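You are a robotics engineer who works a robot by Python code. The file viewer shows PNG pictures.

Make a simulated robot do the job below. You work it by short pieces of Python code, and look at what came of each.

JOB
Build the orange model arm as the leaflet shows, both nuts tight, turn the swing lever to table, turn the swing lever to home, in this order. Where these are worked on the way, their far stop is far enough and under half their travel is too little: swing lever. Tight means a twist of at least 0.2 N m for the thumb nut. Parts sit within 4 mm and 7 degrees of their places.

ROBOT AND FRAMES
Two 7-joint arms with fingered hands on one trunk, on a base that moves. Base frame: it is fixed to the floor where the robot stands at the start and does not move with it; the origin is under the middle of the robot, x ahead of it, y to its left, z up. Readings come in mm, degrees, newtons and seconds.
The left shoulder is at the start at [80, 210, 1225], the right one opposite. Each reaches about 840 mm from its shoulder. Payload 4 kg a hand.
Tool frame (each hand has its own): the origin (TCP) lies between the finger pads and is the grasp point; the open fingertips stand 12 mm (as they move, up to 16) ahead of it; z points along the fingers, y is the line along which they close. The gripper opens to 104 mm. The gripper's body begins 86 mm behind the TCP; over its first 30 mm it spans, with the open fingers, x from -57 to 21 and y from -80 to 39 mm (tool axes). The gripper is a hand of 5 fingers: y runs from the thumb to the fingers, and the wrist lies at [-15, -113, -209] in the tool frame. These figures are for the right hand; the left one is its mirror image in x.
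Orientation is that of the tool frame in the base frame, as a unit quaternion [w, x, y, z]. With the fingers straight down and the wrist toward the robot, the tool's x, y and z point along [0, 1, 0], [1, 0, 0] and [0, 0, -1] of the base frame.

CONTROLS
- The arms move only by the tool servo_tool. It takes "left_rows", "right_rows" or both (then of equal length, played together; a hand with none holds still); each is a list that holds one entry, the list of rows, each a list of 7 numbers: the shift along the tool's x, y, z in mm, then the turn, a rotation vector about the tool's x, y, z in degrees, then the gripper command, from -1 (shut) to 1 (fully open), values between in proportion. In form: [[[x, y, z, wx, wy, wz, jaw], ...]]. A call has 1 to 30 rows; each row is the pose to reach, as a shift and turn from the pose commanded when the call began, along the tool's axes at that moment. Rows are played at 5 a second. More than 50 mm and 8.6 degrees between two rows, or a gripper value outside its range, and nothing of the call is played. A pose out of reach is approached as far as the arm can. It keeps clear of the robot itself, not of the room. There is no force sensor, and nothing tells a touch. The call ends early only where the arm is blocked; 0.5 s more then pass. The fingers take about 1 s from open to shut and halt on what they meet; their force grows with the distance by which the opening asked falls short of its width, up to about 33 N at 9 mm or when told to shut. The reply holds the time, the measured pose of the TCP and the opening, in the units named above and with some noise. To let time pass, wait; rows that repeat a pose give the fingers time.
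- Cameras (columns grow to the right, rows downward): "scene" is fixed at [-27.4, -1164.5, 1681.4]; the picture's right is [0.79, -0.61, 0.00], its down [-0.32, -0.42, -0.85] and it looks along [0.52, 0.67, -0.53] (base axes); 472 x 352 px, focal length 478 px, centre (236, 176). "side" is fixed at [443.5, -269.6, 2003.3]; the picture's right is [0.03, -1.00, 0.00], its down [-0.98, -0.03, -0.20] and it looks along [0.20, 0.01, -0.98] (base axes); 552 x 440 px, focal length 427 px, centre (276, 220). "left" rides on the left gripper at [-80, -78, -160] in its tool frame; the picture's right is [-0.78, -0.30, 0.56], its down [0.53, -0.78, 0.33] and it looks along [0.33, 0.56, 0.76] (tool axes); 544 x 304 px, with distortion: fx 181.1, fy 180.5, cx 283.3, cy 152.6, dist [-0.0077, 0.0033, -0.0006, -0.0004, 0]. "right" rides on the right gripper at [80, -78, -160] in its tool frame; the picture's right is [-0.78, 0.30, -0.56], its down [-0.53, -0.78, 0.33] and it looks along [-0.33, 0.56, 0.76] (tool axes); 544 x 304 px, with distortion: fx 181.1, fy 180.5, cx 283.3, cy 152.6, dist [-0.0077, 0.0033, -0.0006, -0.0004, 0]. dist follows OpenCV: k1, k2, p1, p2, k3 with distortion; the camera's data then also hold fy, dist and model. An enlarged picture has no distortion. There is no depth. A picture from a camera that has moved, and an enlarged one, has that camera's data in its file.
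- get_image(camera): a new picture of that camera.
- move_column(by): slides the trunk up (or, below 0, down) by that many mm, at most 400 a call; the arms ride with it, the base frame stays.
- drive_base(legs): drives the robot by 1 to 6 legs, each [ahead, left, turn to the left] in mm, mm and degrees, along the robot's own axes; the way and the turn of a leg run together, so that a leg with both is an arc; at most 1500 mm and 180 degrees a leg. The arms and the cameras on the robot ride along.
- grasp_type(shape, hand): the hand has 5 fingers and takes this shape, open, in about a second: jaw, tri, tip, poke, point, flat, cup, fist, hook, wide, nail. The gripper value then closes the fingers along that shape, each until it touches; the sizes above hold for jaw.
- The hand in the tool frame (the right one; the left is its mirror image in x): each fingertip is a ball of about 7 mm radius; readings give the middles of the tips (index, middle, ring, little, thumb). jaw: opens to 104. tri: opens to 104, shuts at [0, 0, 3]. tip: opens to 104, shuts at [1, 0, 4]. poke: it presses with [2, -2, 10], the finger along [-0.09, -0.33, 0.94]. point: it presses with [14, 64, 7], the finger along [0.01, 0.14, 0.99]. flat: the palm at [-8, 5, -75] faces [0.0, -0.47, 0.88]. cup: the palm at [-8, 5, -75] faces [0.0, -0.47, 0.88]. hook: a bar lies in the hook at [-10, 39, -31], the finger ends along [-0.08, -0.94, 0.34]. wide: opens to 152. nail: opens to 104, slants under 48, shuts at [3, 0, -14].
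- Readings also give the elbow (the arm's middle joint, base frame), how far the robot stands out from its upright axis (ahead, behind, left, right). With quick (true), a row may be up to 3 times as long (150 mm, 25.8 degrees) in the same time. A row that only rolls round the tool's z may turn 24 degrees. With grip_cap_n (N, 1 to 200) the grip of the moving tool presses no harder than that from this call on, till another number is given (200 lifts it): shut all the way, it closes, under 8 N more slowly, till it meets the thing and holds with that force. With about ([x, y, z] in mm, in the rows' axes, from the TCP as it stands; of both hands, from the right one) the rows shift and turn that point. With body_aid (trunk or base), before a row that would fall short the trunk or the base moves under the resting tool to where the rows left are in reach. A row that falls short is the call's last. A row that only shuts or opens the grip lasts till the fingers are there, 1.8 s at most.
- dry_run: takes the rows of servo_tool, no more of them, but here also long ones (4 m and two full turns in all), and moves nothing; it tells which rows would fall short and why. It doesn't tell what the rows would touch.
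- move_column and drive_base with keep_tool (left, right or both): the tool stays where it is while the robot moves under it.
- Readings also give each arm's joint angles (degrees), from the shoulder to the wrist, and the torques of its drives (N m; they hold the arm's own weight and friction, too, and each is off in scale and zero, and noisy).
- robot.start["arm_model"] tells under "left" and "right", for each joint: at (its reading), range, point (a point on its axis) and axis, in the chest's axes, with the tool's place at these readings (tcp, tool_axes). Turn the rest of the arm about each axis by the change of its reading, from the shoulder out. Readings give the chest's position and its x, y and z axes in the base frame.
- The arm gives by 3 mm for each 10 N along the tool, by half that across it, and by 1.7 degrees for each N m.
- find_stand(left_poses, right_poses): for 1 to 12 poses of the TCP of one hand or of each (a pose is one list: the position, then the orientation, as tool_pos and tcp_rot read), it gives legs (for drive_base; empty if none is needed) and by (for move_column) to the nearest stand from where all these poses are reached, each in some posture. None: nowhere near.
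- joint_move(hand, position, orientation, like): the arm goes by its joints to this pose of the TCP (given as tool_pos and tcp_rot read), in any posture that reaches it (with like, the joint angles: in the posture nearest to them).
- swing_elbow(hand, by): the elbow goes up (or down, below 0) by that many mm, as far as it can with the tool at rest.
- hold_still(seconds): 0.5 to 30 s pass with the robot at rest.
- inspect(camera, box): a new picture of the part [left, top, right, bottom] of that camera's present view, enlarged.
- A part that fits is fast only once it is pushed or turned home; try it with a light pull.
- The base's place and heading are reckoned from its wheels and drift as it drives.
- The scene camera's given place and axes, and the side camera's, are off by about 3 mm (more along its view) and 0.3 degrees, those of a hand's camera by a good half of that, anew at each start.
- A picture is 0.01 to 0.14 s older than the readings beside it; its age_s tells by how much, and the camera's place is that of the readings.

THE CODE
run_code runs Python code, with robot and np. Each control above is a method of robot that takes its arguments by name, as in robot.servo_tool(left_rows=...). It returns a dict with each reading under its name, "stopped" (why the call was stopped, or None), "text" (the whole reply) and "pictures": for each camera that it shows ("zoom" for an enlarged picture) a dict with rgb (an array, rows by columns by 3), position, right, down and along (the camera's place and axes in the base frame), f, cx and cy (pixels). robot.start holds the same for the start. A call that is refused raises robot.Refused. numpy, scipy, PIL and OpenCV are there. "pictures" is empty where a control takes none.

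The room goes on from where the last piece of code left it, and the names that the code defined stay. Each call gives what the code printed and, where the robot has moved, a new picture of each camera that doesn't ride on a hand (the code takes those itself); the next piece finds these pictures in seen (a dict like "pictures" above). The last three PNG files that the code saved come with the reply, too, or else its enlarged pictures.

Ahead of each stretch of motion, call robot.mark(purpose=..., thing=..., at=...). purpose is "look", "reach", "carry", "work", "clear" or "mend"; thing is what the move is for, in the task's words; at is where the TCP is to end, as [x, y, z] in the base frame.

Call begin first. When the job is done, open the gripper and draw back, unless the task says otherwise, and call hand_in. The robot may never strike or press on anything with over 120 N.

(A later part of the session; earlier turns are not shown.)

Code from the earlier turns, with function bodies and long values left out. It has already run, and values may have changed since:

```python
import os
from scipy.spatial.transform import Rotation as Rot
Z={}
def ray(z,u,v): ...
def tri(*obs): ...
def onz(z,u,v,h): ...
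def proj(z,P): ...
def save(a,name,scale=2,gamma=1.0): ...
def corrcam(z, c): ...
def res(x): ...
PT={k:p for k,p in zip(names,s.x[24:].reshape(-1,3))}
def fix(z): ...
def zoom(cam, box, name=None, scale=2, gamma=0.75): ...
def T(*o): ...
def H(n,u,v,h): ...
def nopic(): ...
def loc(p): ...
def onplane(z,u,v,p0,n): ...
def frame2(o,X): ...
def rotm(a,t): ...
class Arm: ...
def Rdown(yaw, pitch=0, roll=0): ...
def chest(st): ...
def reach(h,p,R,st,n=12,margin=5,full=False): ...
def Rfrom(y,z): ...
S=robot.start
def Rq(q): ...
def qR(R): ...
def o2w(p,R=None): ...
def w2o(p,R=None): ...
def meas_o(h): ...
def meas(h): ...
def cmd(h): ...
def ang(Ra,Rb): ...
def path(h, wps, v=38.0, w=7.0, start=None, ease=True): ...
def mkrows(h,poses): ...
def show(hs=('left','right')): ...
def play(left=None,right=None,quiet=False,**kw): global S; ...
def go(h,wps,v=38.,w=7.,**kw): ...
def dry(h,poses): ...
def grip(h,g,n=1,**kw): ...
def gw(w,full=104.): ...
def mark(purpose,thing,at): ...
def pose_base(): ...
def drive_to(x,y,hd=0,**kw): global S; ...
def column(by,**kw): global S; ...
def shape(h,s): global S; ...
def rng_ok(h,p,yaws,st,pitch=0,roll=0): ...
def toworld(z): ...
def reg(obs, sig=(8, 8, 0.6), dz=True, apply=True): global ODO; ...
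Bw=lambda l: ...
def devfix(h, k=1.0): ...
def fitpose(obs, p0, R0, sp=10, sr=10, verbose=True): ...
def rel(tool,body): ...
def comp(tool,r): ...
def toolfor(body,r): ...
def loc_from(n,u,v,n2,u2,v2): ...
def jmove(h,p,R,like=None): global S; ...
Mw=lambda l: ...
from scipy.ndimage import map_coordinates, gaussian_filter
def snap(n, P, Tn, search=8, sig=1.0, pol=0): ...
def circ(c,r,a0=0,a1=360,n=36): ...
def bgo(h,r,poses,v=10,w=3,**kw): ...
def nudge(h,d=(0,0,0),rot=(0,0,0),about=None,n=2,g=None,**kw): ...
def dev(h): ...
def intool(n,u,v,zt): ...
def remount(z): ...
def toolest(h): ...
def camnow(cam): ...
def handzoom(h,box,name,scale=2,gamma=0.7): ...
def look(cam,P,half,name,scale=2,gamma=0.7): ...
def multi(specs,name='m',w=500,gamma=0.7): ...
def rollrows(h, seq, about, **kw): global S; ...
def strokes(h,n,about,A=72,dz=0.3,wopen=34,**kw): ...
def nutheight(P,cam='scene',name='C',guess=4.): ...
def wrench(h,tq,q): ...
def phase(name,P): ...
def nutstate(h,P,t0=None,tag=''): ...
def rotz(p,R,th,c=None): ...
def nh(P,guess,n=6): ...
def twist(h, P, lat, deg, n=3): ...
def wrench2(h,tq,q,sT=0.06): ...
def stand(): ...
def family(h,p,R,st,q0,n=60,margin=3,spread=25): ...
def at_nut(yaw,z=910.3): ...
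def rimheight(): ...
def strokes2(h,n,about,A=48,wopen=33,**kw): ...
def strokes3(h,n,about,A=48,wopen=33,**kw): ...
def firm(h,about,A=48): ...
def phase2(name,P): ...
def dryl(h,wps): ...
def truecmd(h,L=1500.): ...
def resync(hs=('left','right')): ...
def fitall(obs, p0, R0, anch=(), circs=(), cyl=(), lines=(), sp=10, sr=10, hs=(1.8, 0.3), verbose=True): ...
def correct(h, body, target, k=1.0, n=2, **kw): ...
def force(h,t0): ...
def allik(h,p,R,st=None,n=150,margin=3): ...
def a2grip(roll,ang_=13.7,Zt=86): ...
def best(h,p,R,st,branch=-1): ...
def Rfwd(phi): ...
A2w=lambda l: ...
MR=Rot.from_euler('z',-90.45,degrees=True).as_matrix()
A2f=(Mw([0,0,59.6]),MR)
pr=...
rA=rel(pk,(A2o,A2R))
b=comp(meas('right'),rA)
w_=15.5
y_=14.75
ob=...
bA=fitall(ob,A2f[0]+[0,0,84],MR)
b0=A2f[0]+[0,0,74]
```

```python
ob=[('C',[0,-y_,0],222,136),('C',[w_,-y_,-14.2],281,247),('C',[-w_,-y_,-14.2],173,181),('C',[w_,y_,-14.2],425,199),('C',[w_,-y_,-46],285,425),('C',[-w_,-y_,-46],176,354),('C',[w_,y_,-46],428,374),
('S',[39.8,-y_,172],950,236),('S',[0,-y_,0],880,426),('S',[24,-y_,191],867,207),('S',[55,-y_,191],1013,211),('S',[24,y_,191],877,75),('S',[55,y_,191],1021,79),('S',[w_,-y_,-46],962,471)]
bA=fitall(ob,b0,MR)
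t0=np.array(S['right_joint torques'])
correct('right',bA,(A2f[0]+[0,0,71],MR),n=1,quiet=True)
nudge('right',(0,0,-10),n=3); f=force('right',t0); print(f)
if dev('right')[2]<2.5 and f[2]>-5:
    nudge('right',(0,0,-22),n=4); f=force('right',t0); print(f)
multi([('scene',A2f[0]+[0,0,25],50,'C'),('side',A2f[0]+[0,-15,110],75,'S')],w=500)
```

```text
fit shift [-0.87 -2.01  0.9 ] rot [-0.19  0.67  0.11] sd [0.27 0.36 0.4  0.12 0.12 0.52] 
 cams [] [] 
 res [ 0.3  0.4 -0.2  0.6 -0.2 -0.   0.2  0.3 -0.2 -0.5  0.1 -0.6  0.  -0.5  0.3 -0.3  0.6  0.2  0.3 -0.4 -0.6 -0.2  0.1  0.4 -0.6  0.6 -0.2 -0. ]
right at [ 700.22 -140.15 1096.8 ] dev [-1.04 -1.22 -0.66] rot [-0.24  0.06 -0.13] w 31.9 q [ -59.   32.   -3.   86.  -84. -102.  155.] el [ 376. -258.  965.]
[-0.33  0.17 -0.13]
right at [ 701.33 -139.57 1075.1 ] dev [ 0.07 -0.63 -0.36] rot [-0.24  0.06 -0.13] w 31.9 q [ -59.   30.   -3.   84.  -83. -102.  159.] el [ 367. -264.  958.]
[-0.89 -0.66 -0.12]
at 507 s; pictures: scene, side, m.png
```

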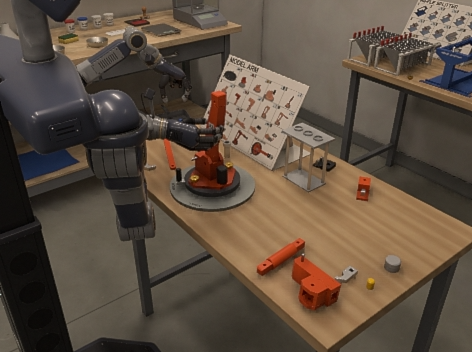

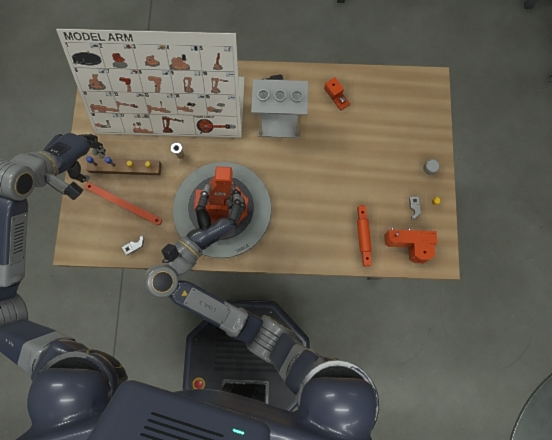

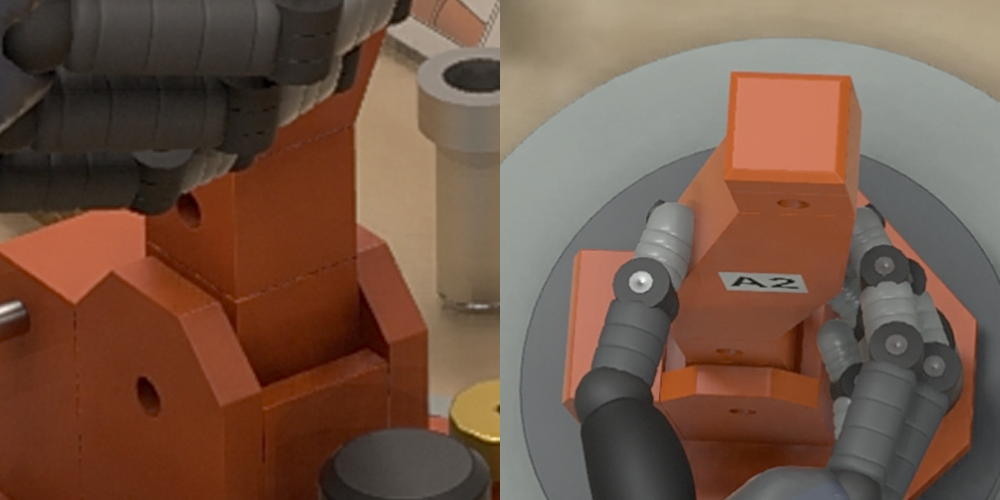

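```python
nudge('right',(0,0,-34),n=5,quiet=True); t0=np.array(S['right_joint torques']); print(dev('right'))
nudge('right',(0,0,-12),n=3); print(force('right',t0))
multi([('scene',A2f[0]+[0,0,5],35,'C'),('side',A2f[0]+[0,-15,130],75,'S')],w=500); print(proj(Z['S'],A2f[0]+MR@[39.8,-y_,172]))
```

```text
[ 0.08  0.27 -0.06]
right at [ 701.02 -140.06 1034.3 ] dev [-0.24 -1.13  4.84] rot [-0.16 -0.43 -0.08] w 31.9 q [ -59.   26.   -3.   80.  -82. -101.  167.] el [ 363. -280.  949.]
[-0.74  0.41 -9.69]
[813.65 263.18]
at 509 s; pictures: scene, side, m.png
```

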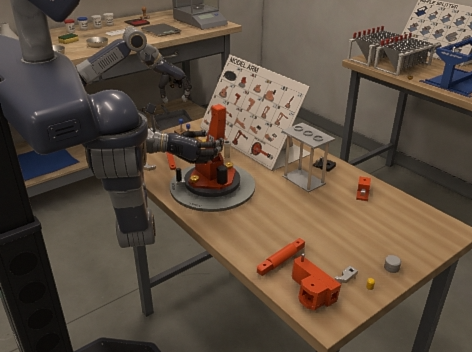

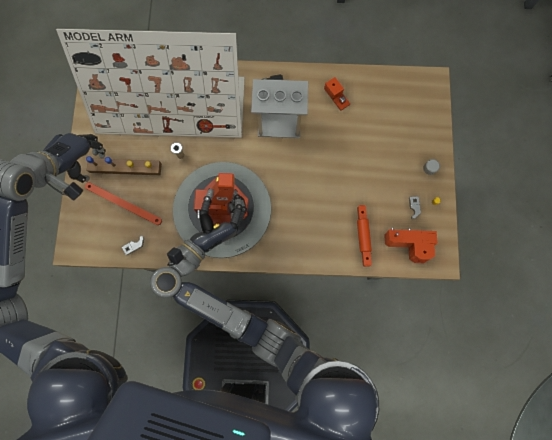

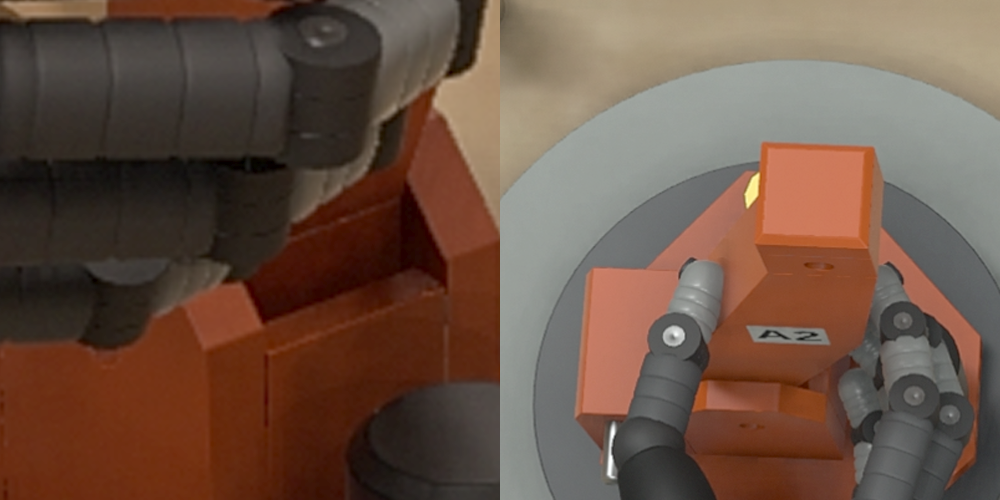

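```python
mark('work','lower arm A2',meas('right')[0])
nudge('right',(0,0,-4.5),n=2); print(force('right',t0)); z1=meas('right')[0][2]
nudge('right',(0,0,13),n=3); print(force('right',t0),meas('right')[0][2]-z1)
multi([('scene',A2f[0]+[0,-40,172],35,'C')],w=400); print(proj(Z['C'],A2f[0]+MR@[39.8,-y_,172]))
```

```text
right at [ 700.72 -140.26 1033.5 ] dev [-0.54 -1.32  8.54] rot [-0.26 -0.92 -0.19] w 32.2 q [ -59.   26.   -4.   80.  -83. -101.  168.] el [ 364. -278.  952.]
[ -1.35   1.87 -16.88]
right at [ 701.05 -138.56 1037.5 ] dev [-0.22  0.37 -0.46] rot [-0.24  0.06 -0.13] w 32.3 q [ -60.   27.   -1.   81.  -83. -100.  166.] el [ 357. -274.  951.]
[-1.01  1.15  0.57] 4.0
[129.18 221.46]
at 511 s; pictures: scene, side, m.png
```

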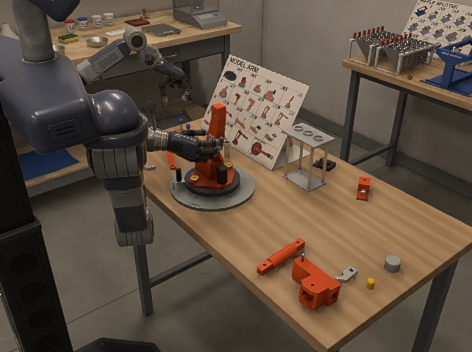

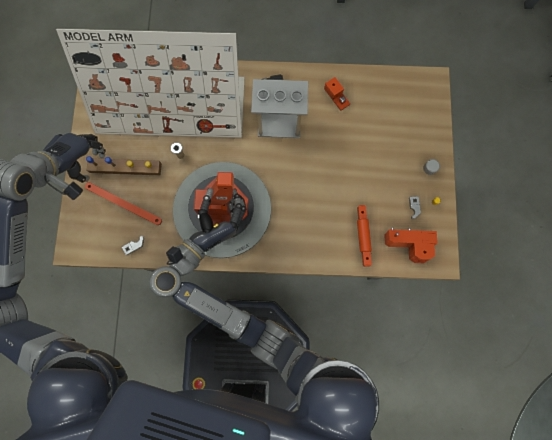

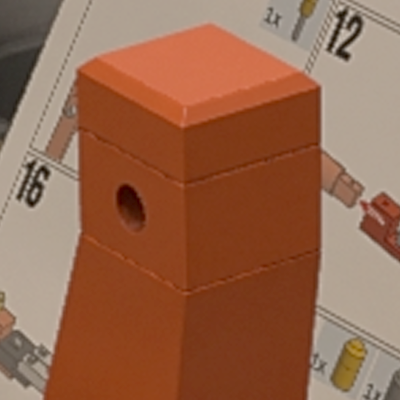

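```python
nudge('right',(0,0,-8),n=2,quiet=True); print(force('right',t0))
pm=meas('right')[0]+[0,0,0.5]; R=cmd('right')[1]
mark('clear','lower arm A2',pm-R[:,2]*70)
play(right=[(pm,R,-1),(pm,R,gw(72))],quiet=True)
# head pose on the table
tl=np.radians(6.3); HX=np.array([np.cos(np.radians(-90.1)),np.sin(np.radians(-90.1)),0]); HZ=np.cross(HX,[0,0,-1.])*np.cos(tl)+np.array([0,0,-np.sin(tl)]); HY=np.cross(HZ,HX); HR=np.array([HX,HY,HZ]).T
Ho=H('head_side',809,687,907.3)+HY*25; print(HR,Ho)
gH=(np.array([-50,-14,40.5]),Rfrom([0,0,1],[0,1,0])); hk=comp((Ho,HR),gH); print(hk)
mid=Rot.from_rotvec(0.45*Rot.from_matrix(hk[1]@R.T).as_rotvec()).as_matrix()@R
pr=path('right',[(pm-R[:,2]*55+[0,0,5],R,gw(78),20),([610,-330,1060],mid,gw(70)),(hk[0]-hk[1][:,2]*95+[-5,30,0],hk[1],gw(66)),(hk[0]-hk[1][:,2]*60,hk[1],gw(62),20)])
print(len(pr),dry('right',pr)[:200])
P1=PT['b2']; Rp=Rdown(-10)
pl=path('left',[(P1+[0,0,38],Rp,gw(36))],v=22)
print(dry('left',pl)[:100])
play(right=pr,left=pl)
multi([('left',P1,60,'L'),('scene',A2f[0],30,'C'),('side',A2f[0]+[0,-15,130],75,'S')],w=500)
print(proj(Z['S'],A2f[0]+MR@[39.8,-y_,172]),proj(Z['C'],Mw([0,-25.2,59.6])))
```

```text
[-0.84  0.98 -8.68]
[[-0.   -0.11  0.99]
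 [-1.    0.   -0.  ]
 [ 0.   -0.99 -0.11]] [ 592.28 -654.2   882.45]
(array([ 634.16, -604.27,  891.92]), array([[ 0.  ,  0.99, -0.11],
       [ 1.  , -0.  ,  0.  ],
       [ 0.  , -0.11, -0.99]]))
24 right hand would fall short: row 11, 12, 13, 14, 15, 16, 17, 18, 19, 20, 21, 22, 23, 24 (row 11: the arm would meet the robot's body; short by 20.0 mm and 5.0 degrees; another posture of the arm reach
every row is in reach
left fingertips at the last pose, as now bent (base frame): [[840.0, 179.0, 95
STOPPED None ['right'] t: 516.2
left_tool_pos: [811.1, 193.4, 959.2]
left_tcp_rot: [0.0, 0.762, 0.647, -0.002]
left_gripper_width: 36.7
left_shape: tri
left_fingertips: [[-8.9, 24.3, 4.0], [9.3, 24.9, 2.6], [24.9, -7.4, -55.0], [36.5, -8.4, -61.6], [0.5, -25.9, 2.6]]
left_joint angles: [58.0, 62.1, -64.6, 76.5, 57.5, -68.2, -2.6]
left_joint torques: [-0.62, 13.48, 6.05, 3.63, 0.22, 0.68, -0.03]
left_elbow: [416.4, 274.8, 1082.4]
right_tool_pos: [615.1, -300.6, 1060.6]
right_tcp_rot: [-0.052, 0.842, 0.304, 0.442]
right
left at [814.76 186.76 959.2 ] dev [ 0.73  0.73 -1.34] rot [-0.15  0.18 -0.14] w 36.7 q [ 58.  62. -65.  76.  58. -68.  -3.] el [ 416.  275. 1082.]
right at [ 611.79 -304.42 1060.6 ] dev [-28.95 299.87 109.04] rot [ 40.12 -39.77 -49.81] w 70.0 q [-50. -13.   7. 144. -50. -82.  97.] el [ 242. -441.  941.]
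Traceback (most recent call last):
  File "code105", line 16, in <module>
    play(right=pr,left=pl)
    ~~~~^^^^^^^^^^^^^^^^^^
  File "code19", line 62, in play
    print('STOPPED',S['stopped'],bad,S['text'][:500]); show(d); resync(list(d)); raise RuntimeError('stopped')
                                                                                 ^^^^^^^^^^^^^^^^^^^^^^^^^^^^^
RuntimeError: stopped
at 516 s; pictures: scene, side
```

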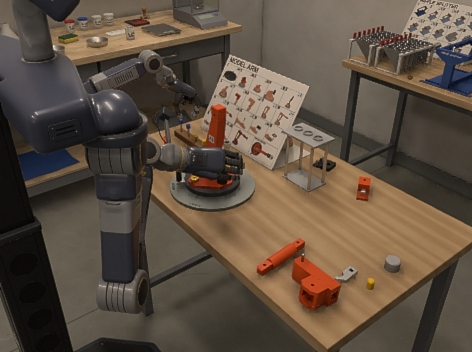

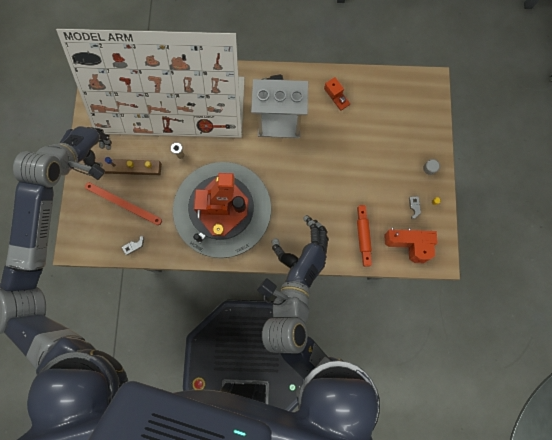

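```python
def slerp(Ra,Rb,k): return Rot.from_rotvec(k*Rot.from_matrix(Rb@Ra.T).as_rotvec()).as_matrix()@Ra
def okdry(h,poses):
    t=dry(h,poses); ok=t.startswith('every row')
    if not ok: print(h,t.split('\n')[0][:330])
    return ok
def run(left=None,right=None,**kw):
    for h,x in (('left',left),('right',right)):
        if x and not okdry(h,x): raise RuntimeError('not played')
    play(left=left,right=right,**kw)
p,R=cmd('right')
pr=path('right',[([700,-420,1030],slerp(R,hk[1],0.45),gw(70)),(hk[0]-hk[1][:,2]*85+[25,25,0],hk[1],gw(66)),(hk[0]-hk[1][:,2]*60,hk[1],gw(62),20)])
mark('reach','head of the model arm',hk[0])
run(right=pr)
multi([('left',P1,60,'L'),('scene',A2f[0],30,'C'),('side',A2f[0]+[0,-15,130],75,'S')],w=500)
print(proj(Z['S'],A2f[0]+MR@[39.8,-y_,172]),proj(Z['C'],Mw([0,-25.2,59.6])))
```

```text
right at [ 640.65 -604.26  951.  ] dev [-0.09  0.03 -0.56] rot [-0.13  0.19 -0.22] w 61.8 q [  20.   34.   31.  100.    6. -110.  -46.] el [ 449. -421.  972.]
[1313.65  263.18] [576.74 314.35]
at 520 s; pictures: scene, side, m.png
```

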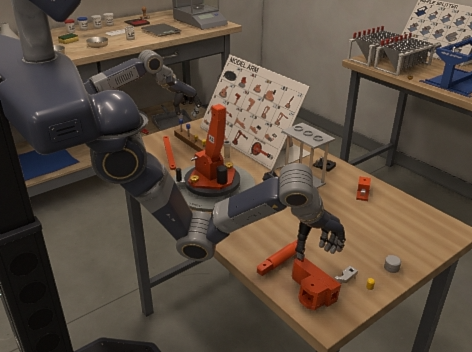

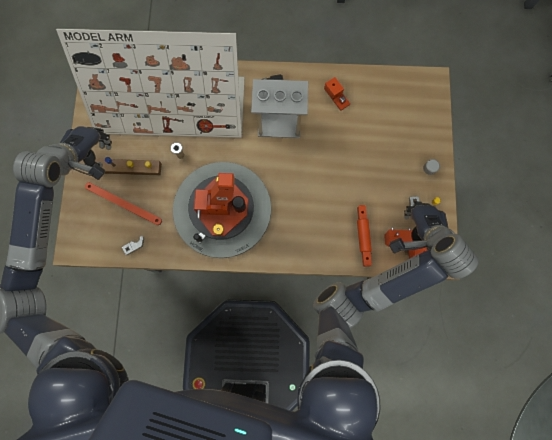

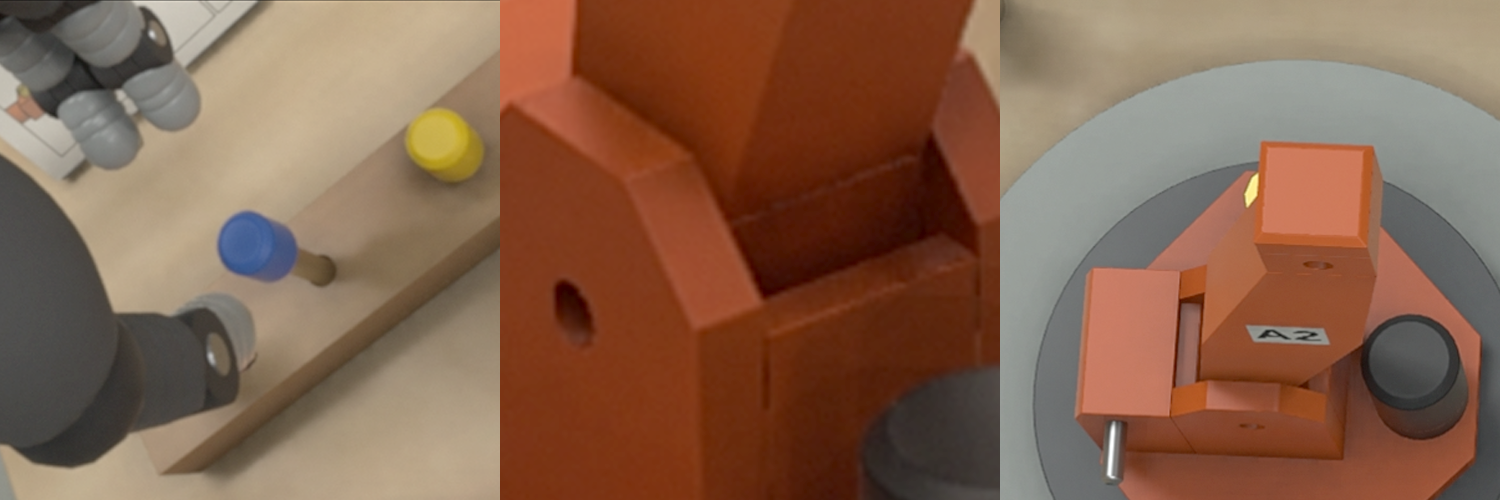

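```python
n=onz(Z['L'],246,243,922.5); print(n,P1, onz(Z['L'],435,140,898.7),PT['y1'])
g=np.array([n[0],n[1],918.3])-Rp[:,1]*1.3
mark('reach','blue pin',g)
go('left',[(g+[0,0,18],Rp,gw(32)),(g,Rp,gw(28))],v=14,quiet=True)
grip('left',-1,grip_cap_n=16); print(S['left_fingertips'])
HOLE1=Mw([0,-25.2,59.6]); AXP=MR[:,1]; Rz_=Rot.from_euler('z',-0.45,degrees=True).as_matrix()
Ri=Rz_@Rfwd(110); tp=HOLE1-AXP*(63+10)-Ri[:,1]*1.3
mark('carry','blue pin',HOLE1-AXP*13)
pl=path('left',[(g+[0,0,32],Rp,None,11),(g+[-10,-5,70],Rp),([715,90,1030],slerp(Rp,Ri,0.45)),(tp+[5,45,35],slerp(Rp,Ri,0.93)),(tp,Ri,None,18)])
for q in pl[::3]: print(q[0].round(),(q[0]+q[1][:,2]*63).round(),end='; ')
run(left=pl)
multi([('left',HOLE1-AXP*30,50,'L'),('scene',HOLE1-AXP*30,45,'C'),('side',HOLE1-AXP*30,45,'S')],w=500)
```

```text
[816.1  185.97 922.5 ] [814.03 186.03 922.54] [816.18 137.39 898.7 ] [813.75 136.08 898.7 ]
left at [815.36 187.05 919.2 ] dev [0.55 0.86 0.9 ] rot [-0.06  0.25 -0.14] w 6.3 q [ 58.  58. -66.  74.  55. -64.  -5.] el [ 412.  267. 1061.]
[[-8.5, 9.1, 3.8], [9.8, 10.8, 4.3], [24.9, -8.6, -61.3], [34.9, -8.4, -66.7], [0.7, -11.9, 2.9]]
[815. 186. 919.] [815. 186. 856.]; [810. 184. 973.] [810. 184. 910.]; [ 778.  160. 1011.] [789. 171. 950.]; [ 745.  125. 1026.] [770. 145. 972.]; [ 710.   84. 1030.] [750. 108. 986.]; [ 667.   31. 1020.] [718.  52. 990.]; [ 627.  -29. 1000.] [686. -16. 984.]; [609. -81. 976.] [672. -77. 972.]; [ 606. -116.  947.] [ 669. -116.  947.]; left at [ 605.96 -115.42  947.2 ] dev [0.4  0.19 0.09] rot [-0.12  0.5   0.06] w 6.0 q [ -31.  -35.    1.  122.   30.  -11. -136.] el [134. 136. 996.]
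at 531 s; pictures: scene, side, m.png
```

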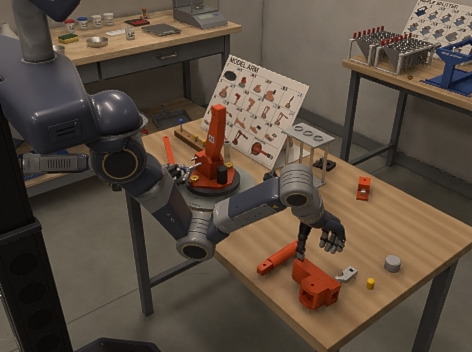

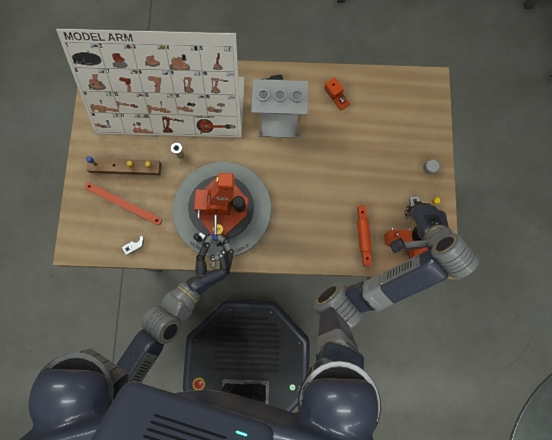

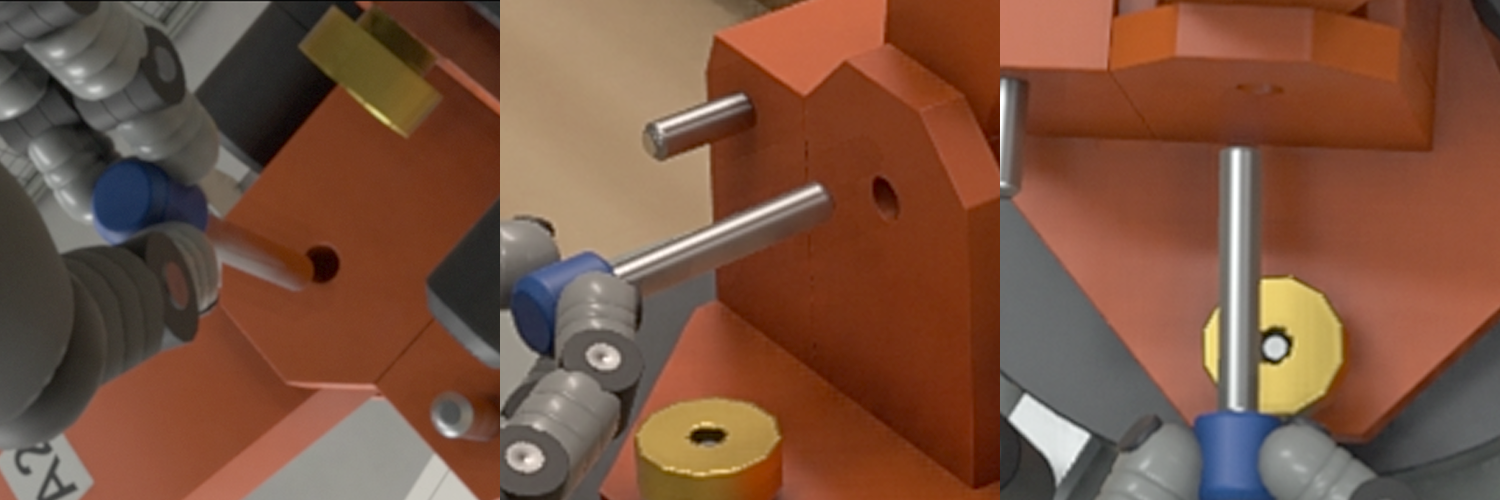

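```python
hole,e=T('S',1259,89,'C',886,198); print(hole-HOLE1,e)
Rpin=Rfrom([0,0,1],AXP)
def pinfit(cyl,tips,p0,R0,r=3.5,anch=()):
    return fitall([(n,[0,0,0],u,v) for n,u,v in tips],p0,R0,cyl=[(n,[0,0,0],[0,0,1],r,u,v) for n,u,v in cyl],anch=anch)
bp=pinfit([('S',1221,200),('S',1220,400),('S',1259,200),('S',1258,400),('C',800,186),('C',625,259),('C',820,221),('C',650,293)],[('S',1240,149),('C',824,200)],hole-AXP*10+[0,3,0],Rpin)
print(bp[0]-hole,bp[1][:,2]-AXP)
nopic()
```

```text
[-0.24  0.28  0.13] [0.09, 0.09]
fit shift [-1.92 -0.73  3.05] rot [0.   0.14 3.59] sd [ 0.34  0.31  0.43 10.    0.94  0.61] 
 cams [] [] 
 res [ 0.  -0.  -0.1 -0.2 -0.1 -0.1 -0.1 -0.1  0.3  0.1 -0.   0.2]
[-11.92   2.35   3.05] [-0.    0.06 -0.  ]
at 531 s; pictures: none, as the robot has not moved
```

```python
def aim(h,bp,target,axis,n=2,**kw):
    a=np.cross(bp[1][:,2],axis); rv=np.degrees(np.arcsin(np.linalg.norm(a)))*a/max(np.linalg.norm(a),1e-9)
    nudge(h,target-bp[0],rv,about=bp[0],n=n,**kw)
aim('left',bp,hole-AXP*2.5,AXP,n=3)
multi([('scene',hole-AXP*22,32,'C'),('side',hole-AXP*22,32,'S')],w=560)
for n in 'CS': print(n,proj(Z[n],np.array([hole,hole-AXP*2.5,hole-AXP*40])).round(1).tolist())
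```

```text
left at [ 615.92 -111.66  945.  ] dev [0.87 2.46 1.09] rot [ 0.04 -0.02  0.4 ] w 6.0 q [ -45.  -34.   13.  121.   38.  -10. -138.] el [160. 170. 996.]
C [[438.8, 221.0], [420.9, 227.7], [148.1, 329.0]]
S [[852.7, 92.3], [851.3, 113.6], [829.5, 434.7]]
at 532 s; pictures: scene, side, m.png
```

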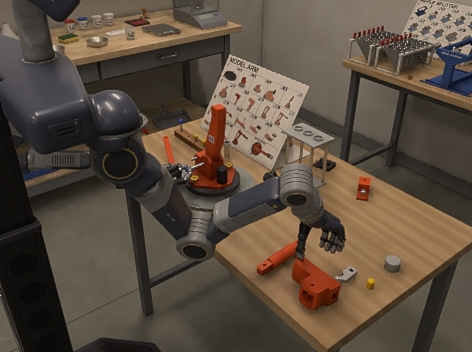

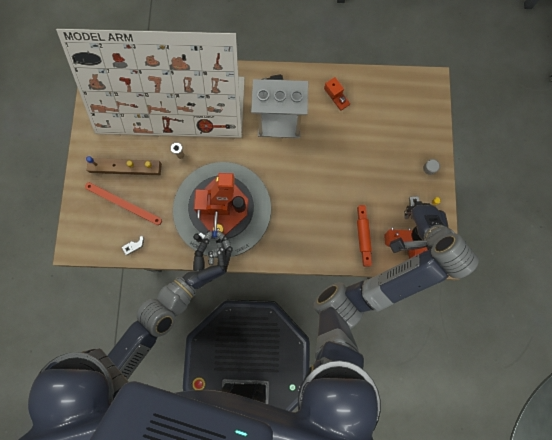

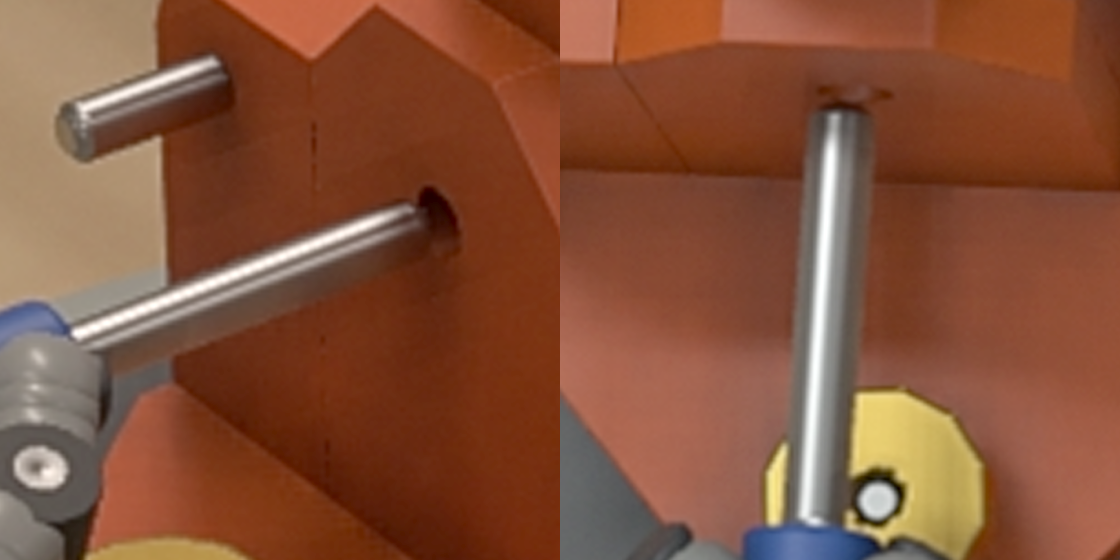

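```python
mark('work','blue pin',HOLE1-AXP*13)
nudge('left',(0.5,-0.8,0),n=1,quiet=True); t0=np.array(S['left_joint torques'])
nudge('left',AXP*8,n=3); f=force('left',t0); print(f)
multi([('scene',hole-AXP*22,32,'C'),('side',hole-AXP*22,32,'S')],w=450)
```

```text
left at [ 623.77 -115.07  944.  ] dev [ 0.22 -0.08  0.09] rot [-0.04 -0.08 -0.18] w 6.5 q [ -45.  -33.   14.  120.   41.  -12. -141.] el [165. 167. 986.]
[-0.19 -0.25 -0.31]
at 534 s; pictures: scene, side, m.png
```

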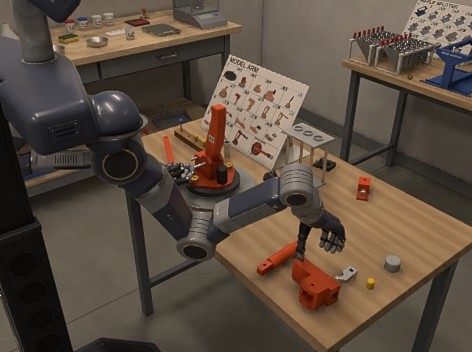

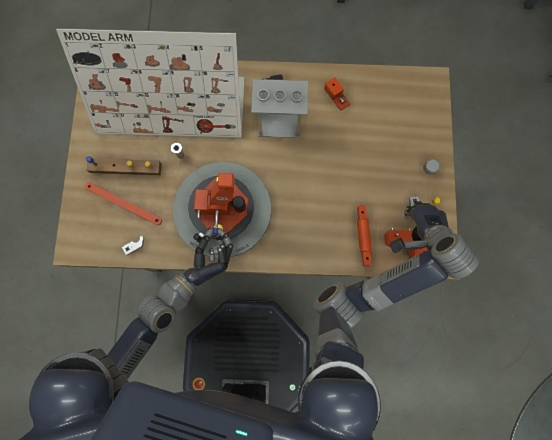

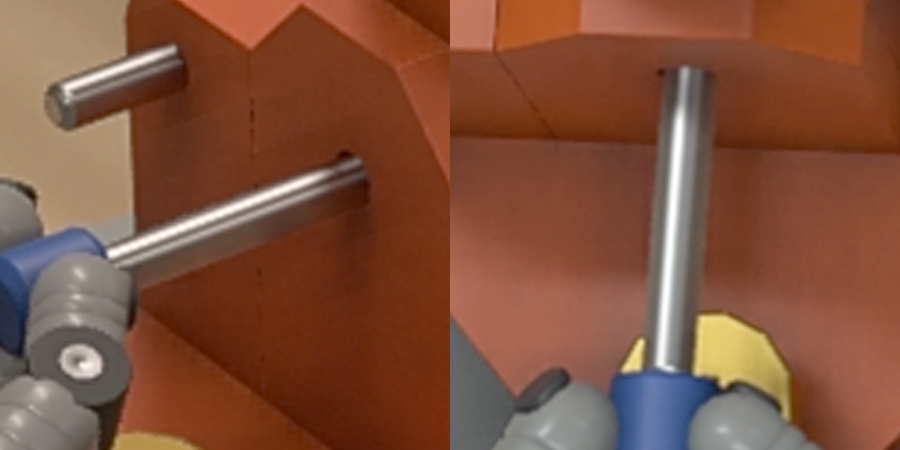

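```python
def feed(h,axis,steps,t0=None,lim=3.0,flim=6,**kw):
    # push along axis in stretches; stop at the first one that meets resistance
    axis=np.array(axis,float); t0=np.array(S[h+'_joint torques']) if t0 is None else t0
    for d in steps:
        nudge(h,axis*d,n=max(2,int(np.ceil(d/5))),quiet=True,**kw); f=force(h,t0); dv=dev(h)
        print('fed',d,'dev',dv,'force',f)
        if -dv@axis>lim or f@axis>flim: return False
        t0=np.array(S[h+'_joint torques']); TQ[h]=t0
    return True
TQ={}
if feed('left',AXP,[11,26]): feed('left',AXP,[11])
multi([('scene',hole-AXP*10,32,'C'),('side',hole-AXP*10,32,'S')],w=450)
```

```text
fed 11 dev [ 0.22 -0.35  0.79] force [ 1.56 -0.97  0.44]
fed 26 dev [-0.57  0.69  0.79] force [ 1.19 -1.04 -0.07]
fed 11 dev [-3.77  0.57  1.49] force [10.11 -0.86  0.08]
at 538 s; pictures: scene, side, m.png
```

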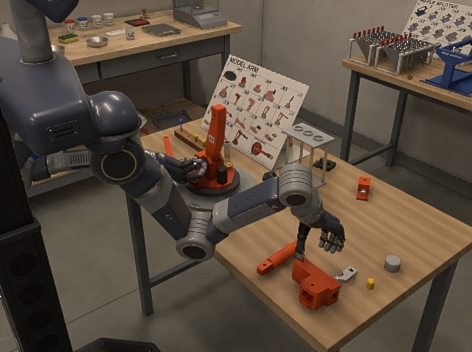

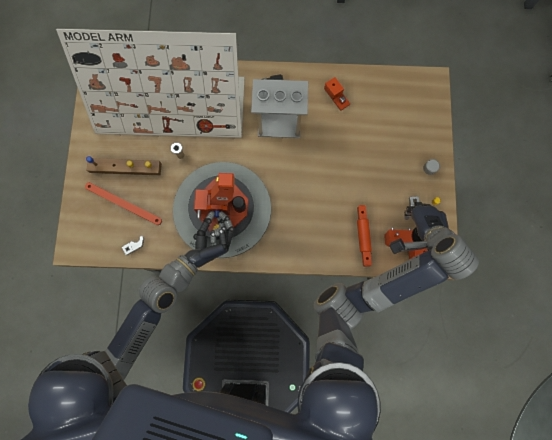

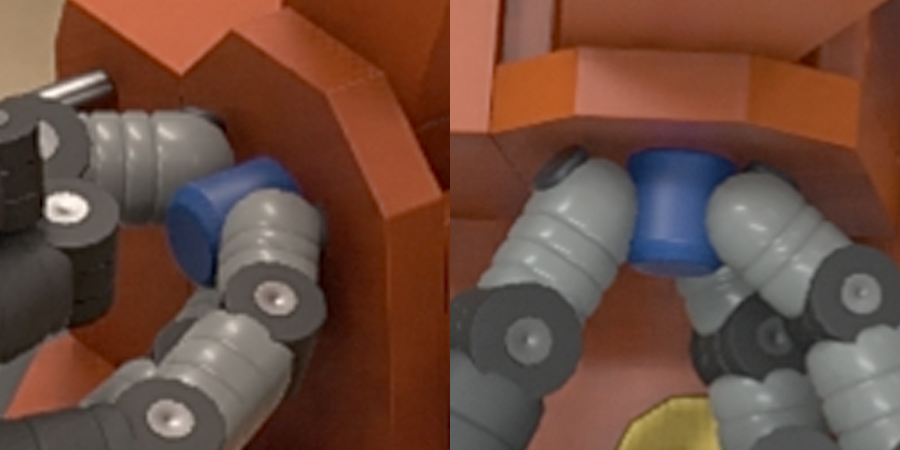

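```python
t0=TQ['left']
nudge('left',AXP*2.5,n=1,grip_cap_n=24); print(force('left',t0)); x1=meas('left')[0][0]
nudge('left',-AXP*10,n=3); print(force('left',t0),meas('left')[0][0]-x1)
multi([('scene',hole-AXP*10,32,'C'),('side',hole-AXP*10,32,'S')],w=450)
```

```text
left at [ 666.79 -113.68  943.9 ] dev [-7.25  1.7  -0.01] rot [ 0.05  0.07 -0.08] w 5.3 q [ -52.  -24.   26.  115.   46.  -18. -143.] el [204. 149. 964.]
[17.73 -4.83 -1.67]
left at [ 664.76 -116.05  944.2 ] dev [ 0.71 -0.75  0.29] rot [ 0.13  0.08 -0.16] w 3.4 q [ -52.  -25.   25.  116.   45.  -18. -142.] el [202. 152. 965.]
[1.49 0.89 0.19] -2.03375833111636
at 539 s; pictures: scene, side, m.png
```

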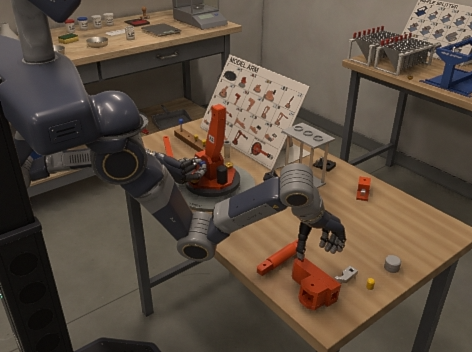

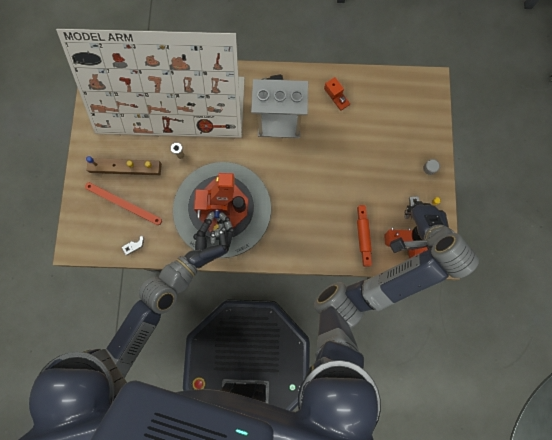

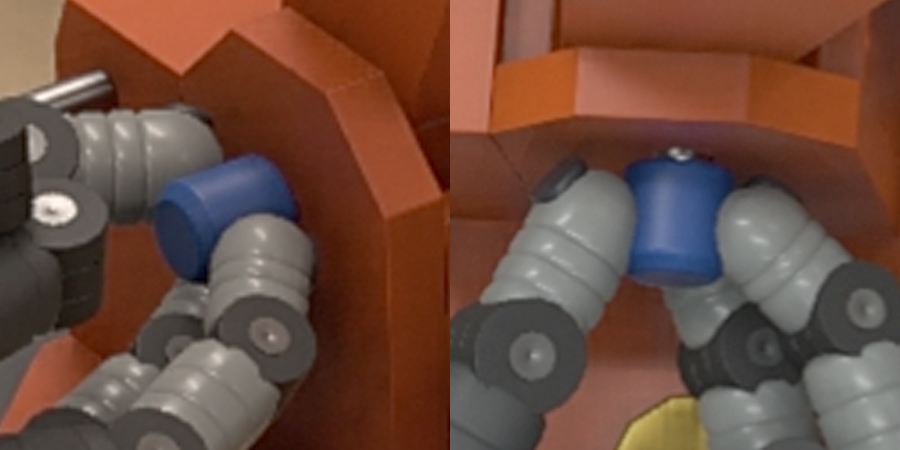

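```python
print(proj(Z['S'],np.array([hole,hole+[0,0,3.9],hole+[0,0,7],hole-AXP*1+[0,0,8]])),S['left_fingertips'])
t=meas('left'); print([round(float((hole-(t[0]+t[1]@np.array(f)))@AXP),1) for f in S['left_fingertips']])
look('side',[814,236,905],25,'a',scale=1.2); look('scene',[814,236,900],30,'b',scale=1.2)
```

```text
[[679.65 156.45]
 [676.01 150.4 ]
 [673.11 145.57]
 [671.7  150.9 ]] [[-8.7, 5.2, 2.7], [6.0, 13.0, 4.1], [24.9, -5.3, -65.4], [36.8, -5.2, -69.9], [2.7, -11.6, 3.4]]
[11.0, 10.4, 79.1, 83.9, 9.5]
at 539 s; pictures: a.png, b.png
```

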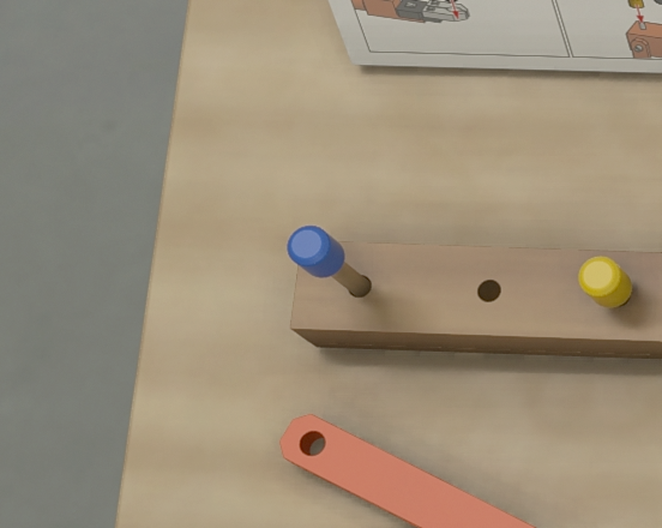

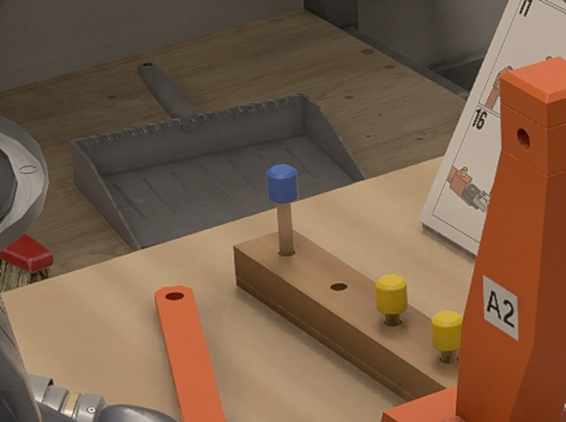

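```python
p,R=cmd('left')
play(left=[(p,R,gw(24)),(p-AXP*4.5+[0,0.3,0.6],R,gw(24))],quiet=True)
grip('left',-1,grip_cap_n=16,quiet=True); print(S['left_fingertips']); t0=np.array(S['left_joint torques'])
nudge('left',AXP*8.5,n=4); print(force('left',t0),S['left_fingertips'][0],S['left_fingertips'][4])
multi([('scene',hole-AXP*10,32,'C'),('side',hole-AXP*10,32,'S')],w=450,name='m0')
nudge('left',-AXP*9,n=3); print(force('left',t0))
multi([('scene',hole-AXP*10,32,'C'),('side',hole-AXP*10,32,'S')],w=450,name='m1')
```

```text
[[-7.9, 11.0, 2.7], [9.2, 11.3, 3.3], [25.4, -7.5, -59.7], [36.0, -7.9, -65.8], [-1.3, -10.5, 1.7]]
left at [ 663.79 -114.23  944.4 ] dev [-4.26  0.8  -0.11] rot [ 0.05  0.12 -0.4 ] w 10.0 q [ -52.  -25.   26.  115.   46.  -18. -142.] el [200. 151. 964.]
[ 8.53 -1.29 -1.05] [-8.7, 9.4, 3.2] [0.8, -11.5, 1.6]
left at [ 659.07 -115.57  945.4 ] dev [ 0.02 -0.61  0.89] rot [-0.04 -0.08 -0.18] w 9.3 q [ -51.  -26.   24.  116.   44.  -17. -141.] el [195. 152. 967.]
[-1.47  0.22 -1.03]
at 545 s; pictures: scene, side, m0.png, m1.png
```

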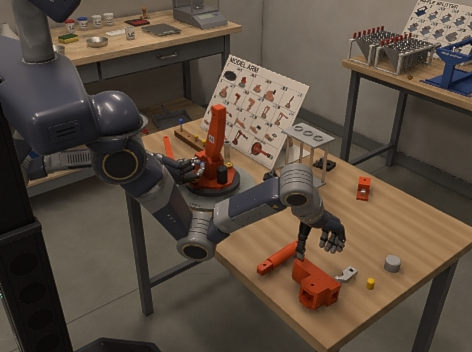

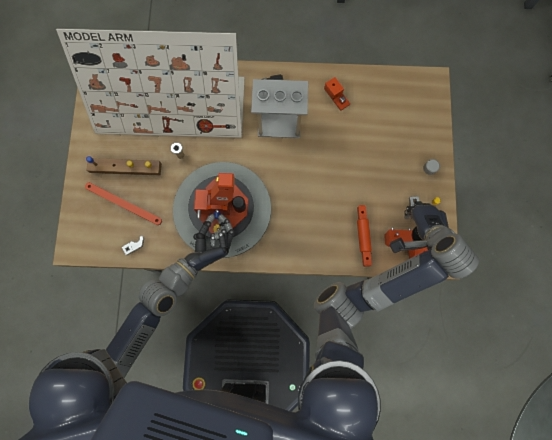

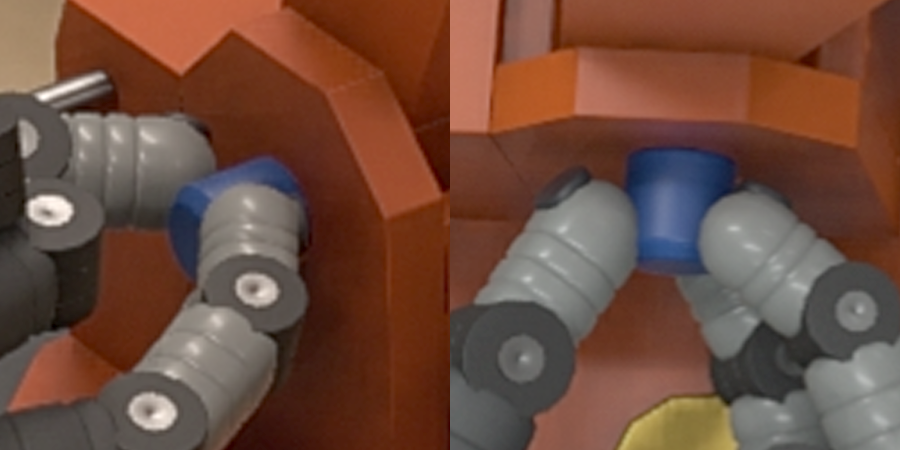

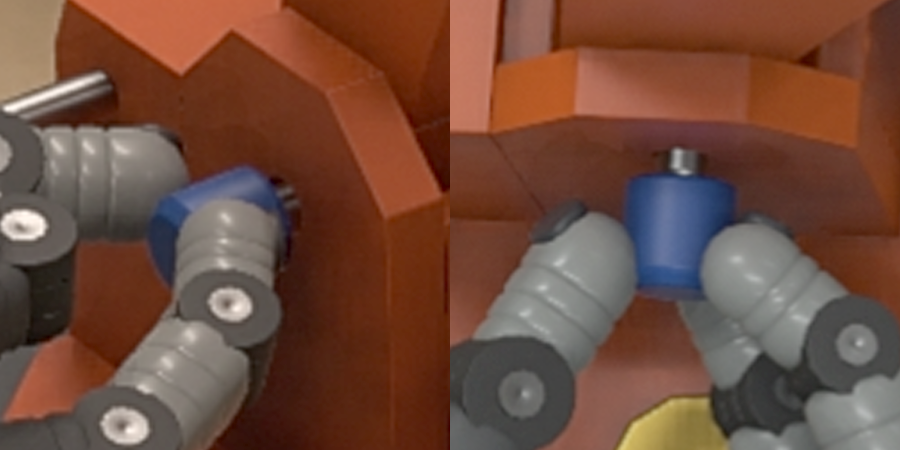

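```python
def headpos():
    multi([('side',hole-AXP*10,20,'S')],w=400,name='n0'); os.remove('n0.png'); a=Z['S']['rgb'].astype(float); c=int(proj(Z['S'],hole+[0,0,7])[0])
    b=gaussian_filter((a[...,2]-a[...,0])[:,c-25:c+25].mean(1),1); g=np.gradient(b)[60:200]; i=g.argmax(); w=g*(g>0.4*g[i])*(np.abs(np.arange(len(g))-i)<8)
    return round(float((w@np.arange(len(g))/w.sum()+60.5-proj(Z['S'],hole+[0,0,7])[1])/9.75),2)
print(headpos()); t0=np.array(S['left_joint torques'])
nudge('left',AXP*13.5,n=5,grip_cap_n=22); print(force('left',t0),headpos())
multi([('scene',hole-AXP*10,32,'C'),('side',hole-AXP*10,32,'S')],w=450,name='m0')
nudge('left',-AXP*(-dev('left')@AXP-0.5),n=2,quiet=True); print(dev('left'),force('left',t0),headpos())
for k in range(3):
    nudge('left',-AXP*0.8,n=1,quiet=True); f=force('left',t0); hp=headpos(); print(dev('left'),f,hp)
    if f@AXP<-3 or hp>1.0: break
```

```text
4.26
left at [ 664.78 -114.55  945.9 ] dev [-7.77  0.52  1.39] rot [ 0.04 -0.2  -0.45] w 9.4 q [ -53.  -24.   27.  115.   46.  -18. -142.] el [204. 152. 964.]
[19.05 -5.13 -2.02] 0.41
[-0.8   0.17  1.59] [ 7.33 -2.12 -1.23] 0.41
[-0.1   0.06  1.59] [ 3.76 -1.07 -0.65] 0.42
[0.5  0.26 1.59] [ 1.89  0.26 -0.59] 0.45
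[ 0.69 -0.34  1.29] [-0.11 -0.23 -0.46] 0.77
at 548 s; pictures: scene, side, m0.png
```

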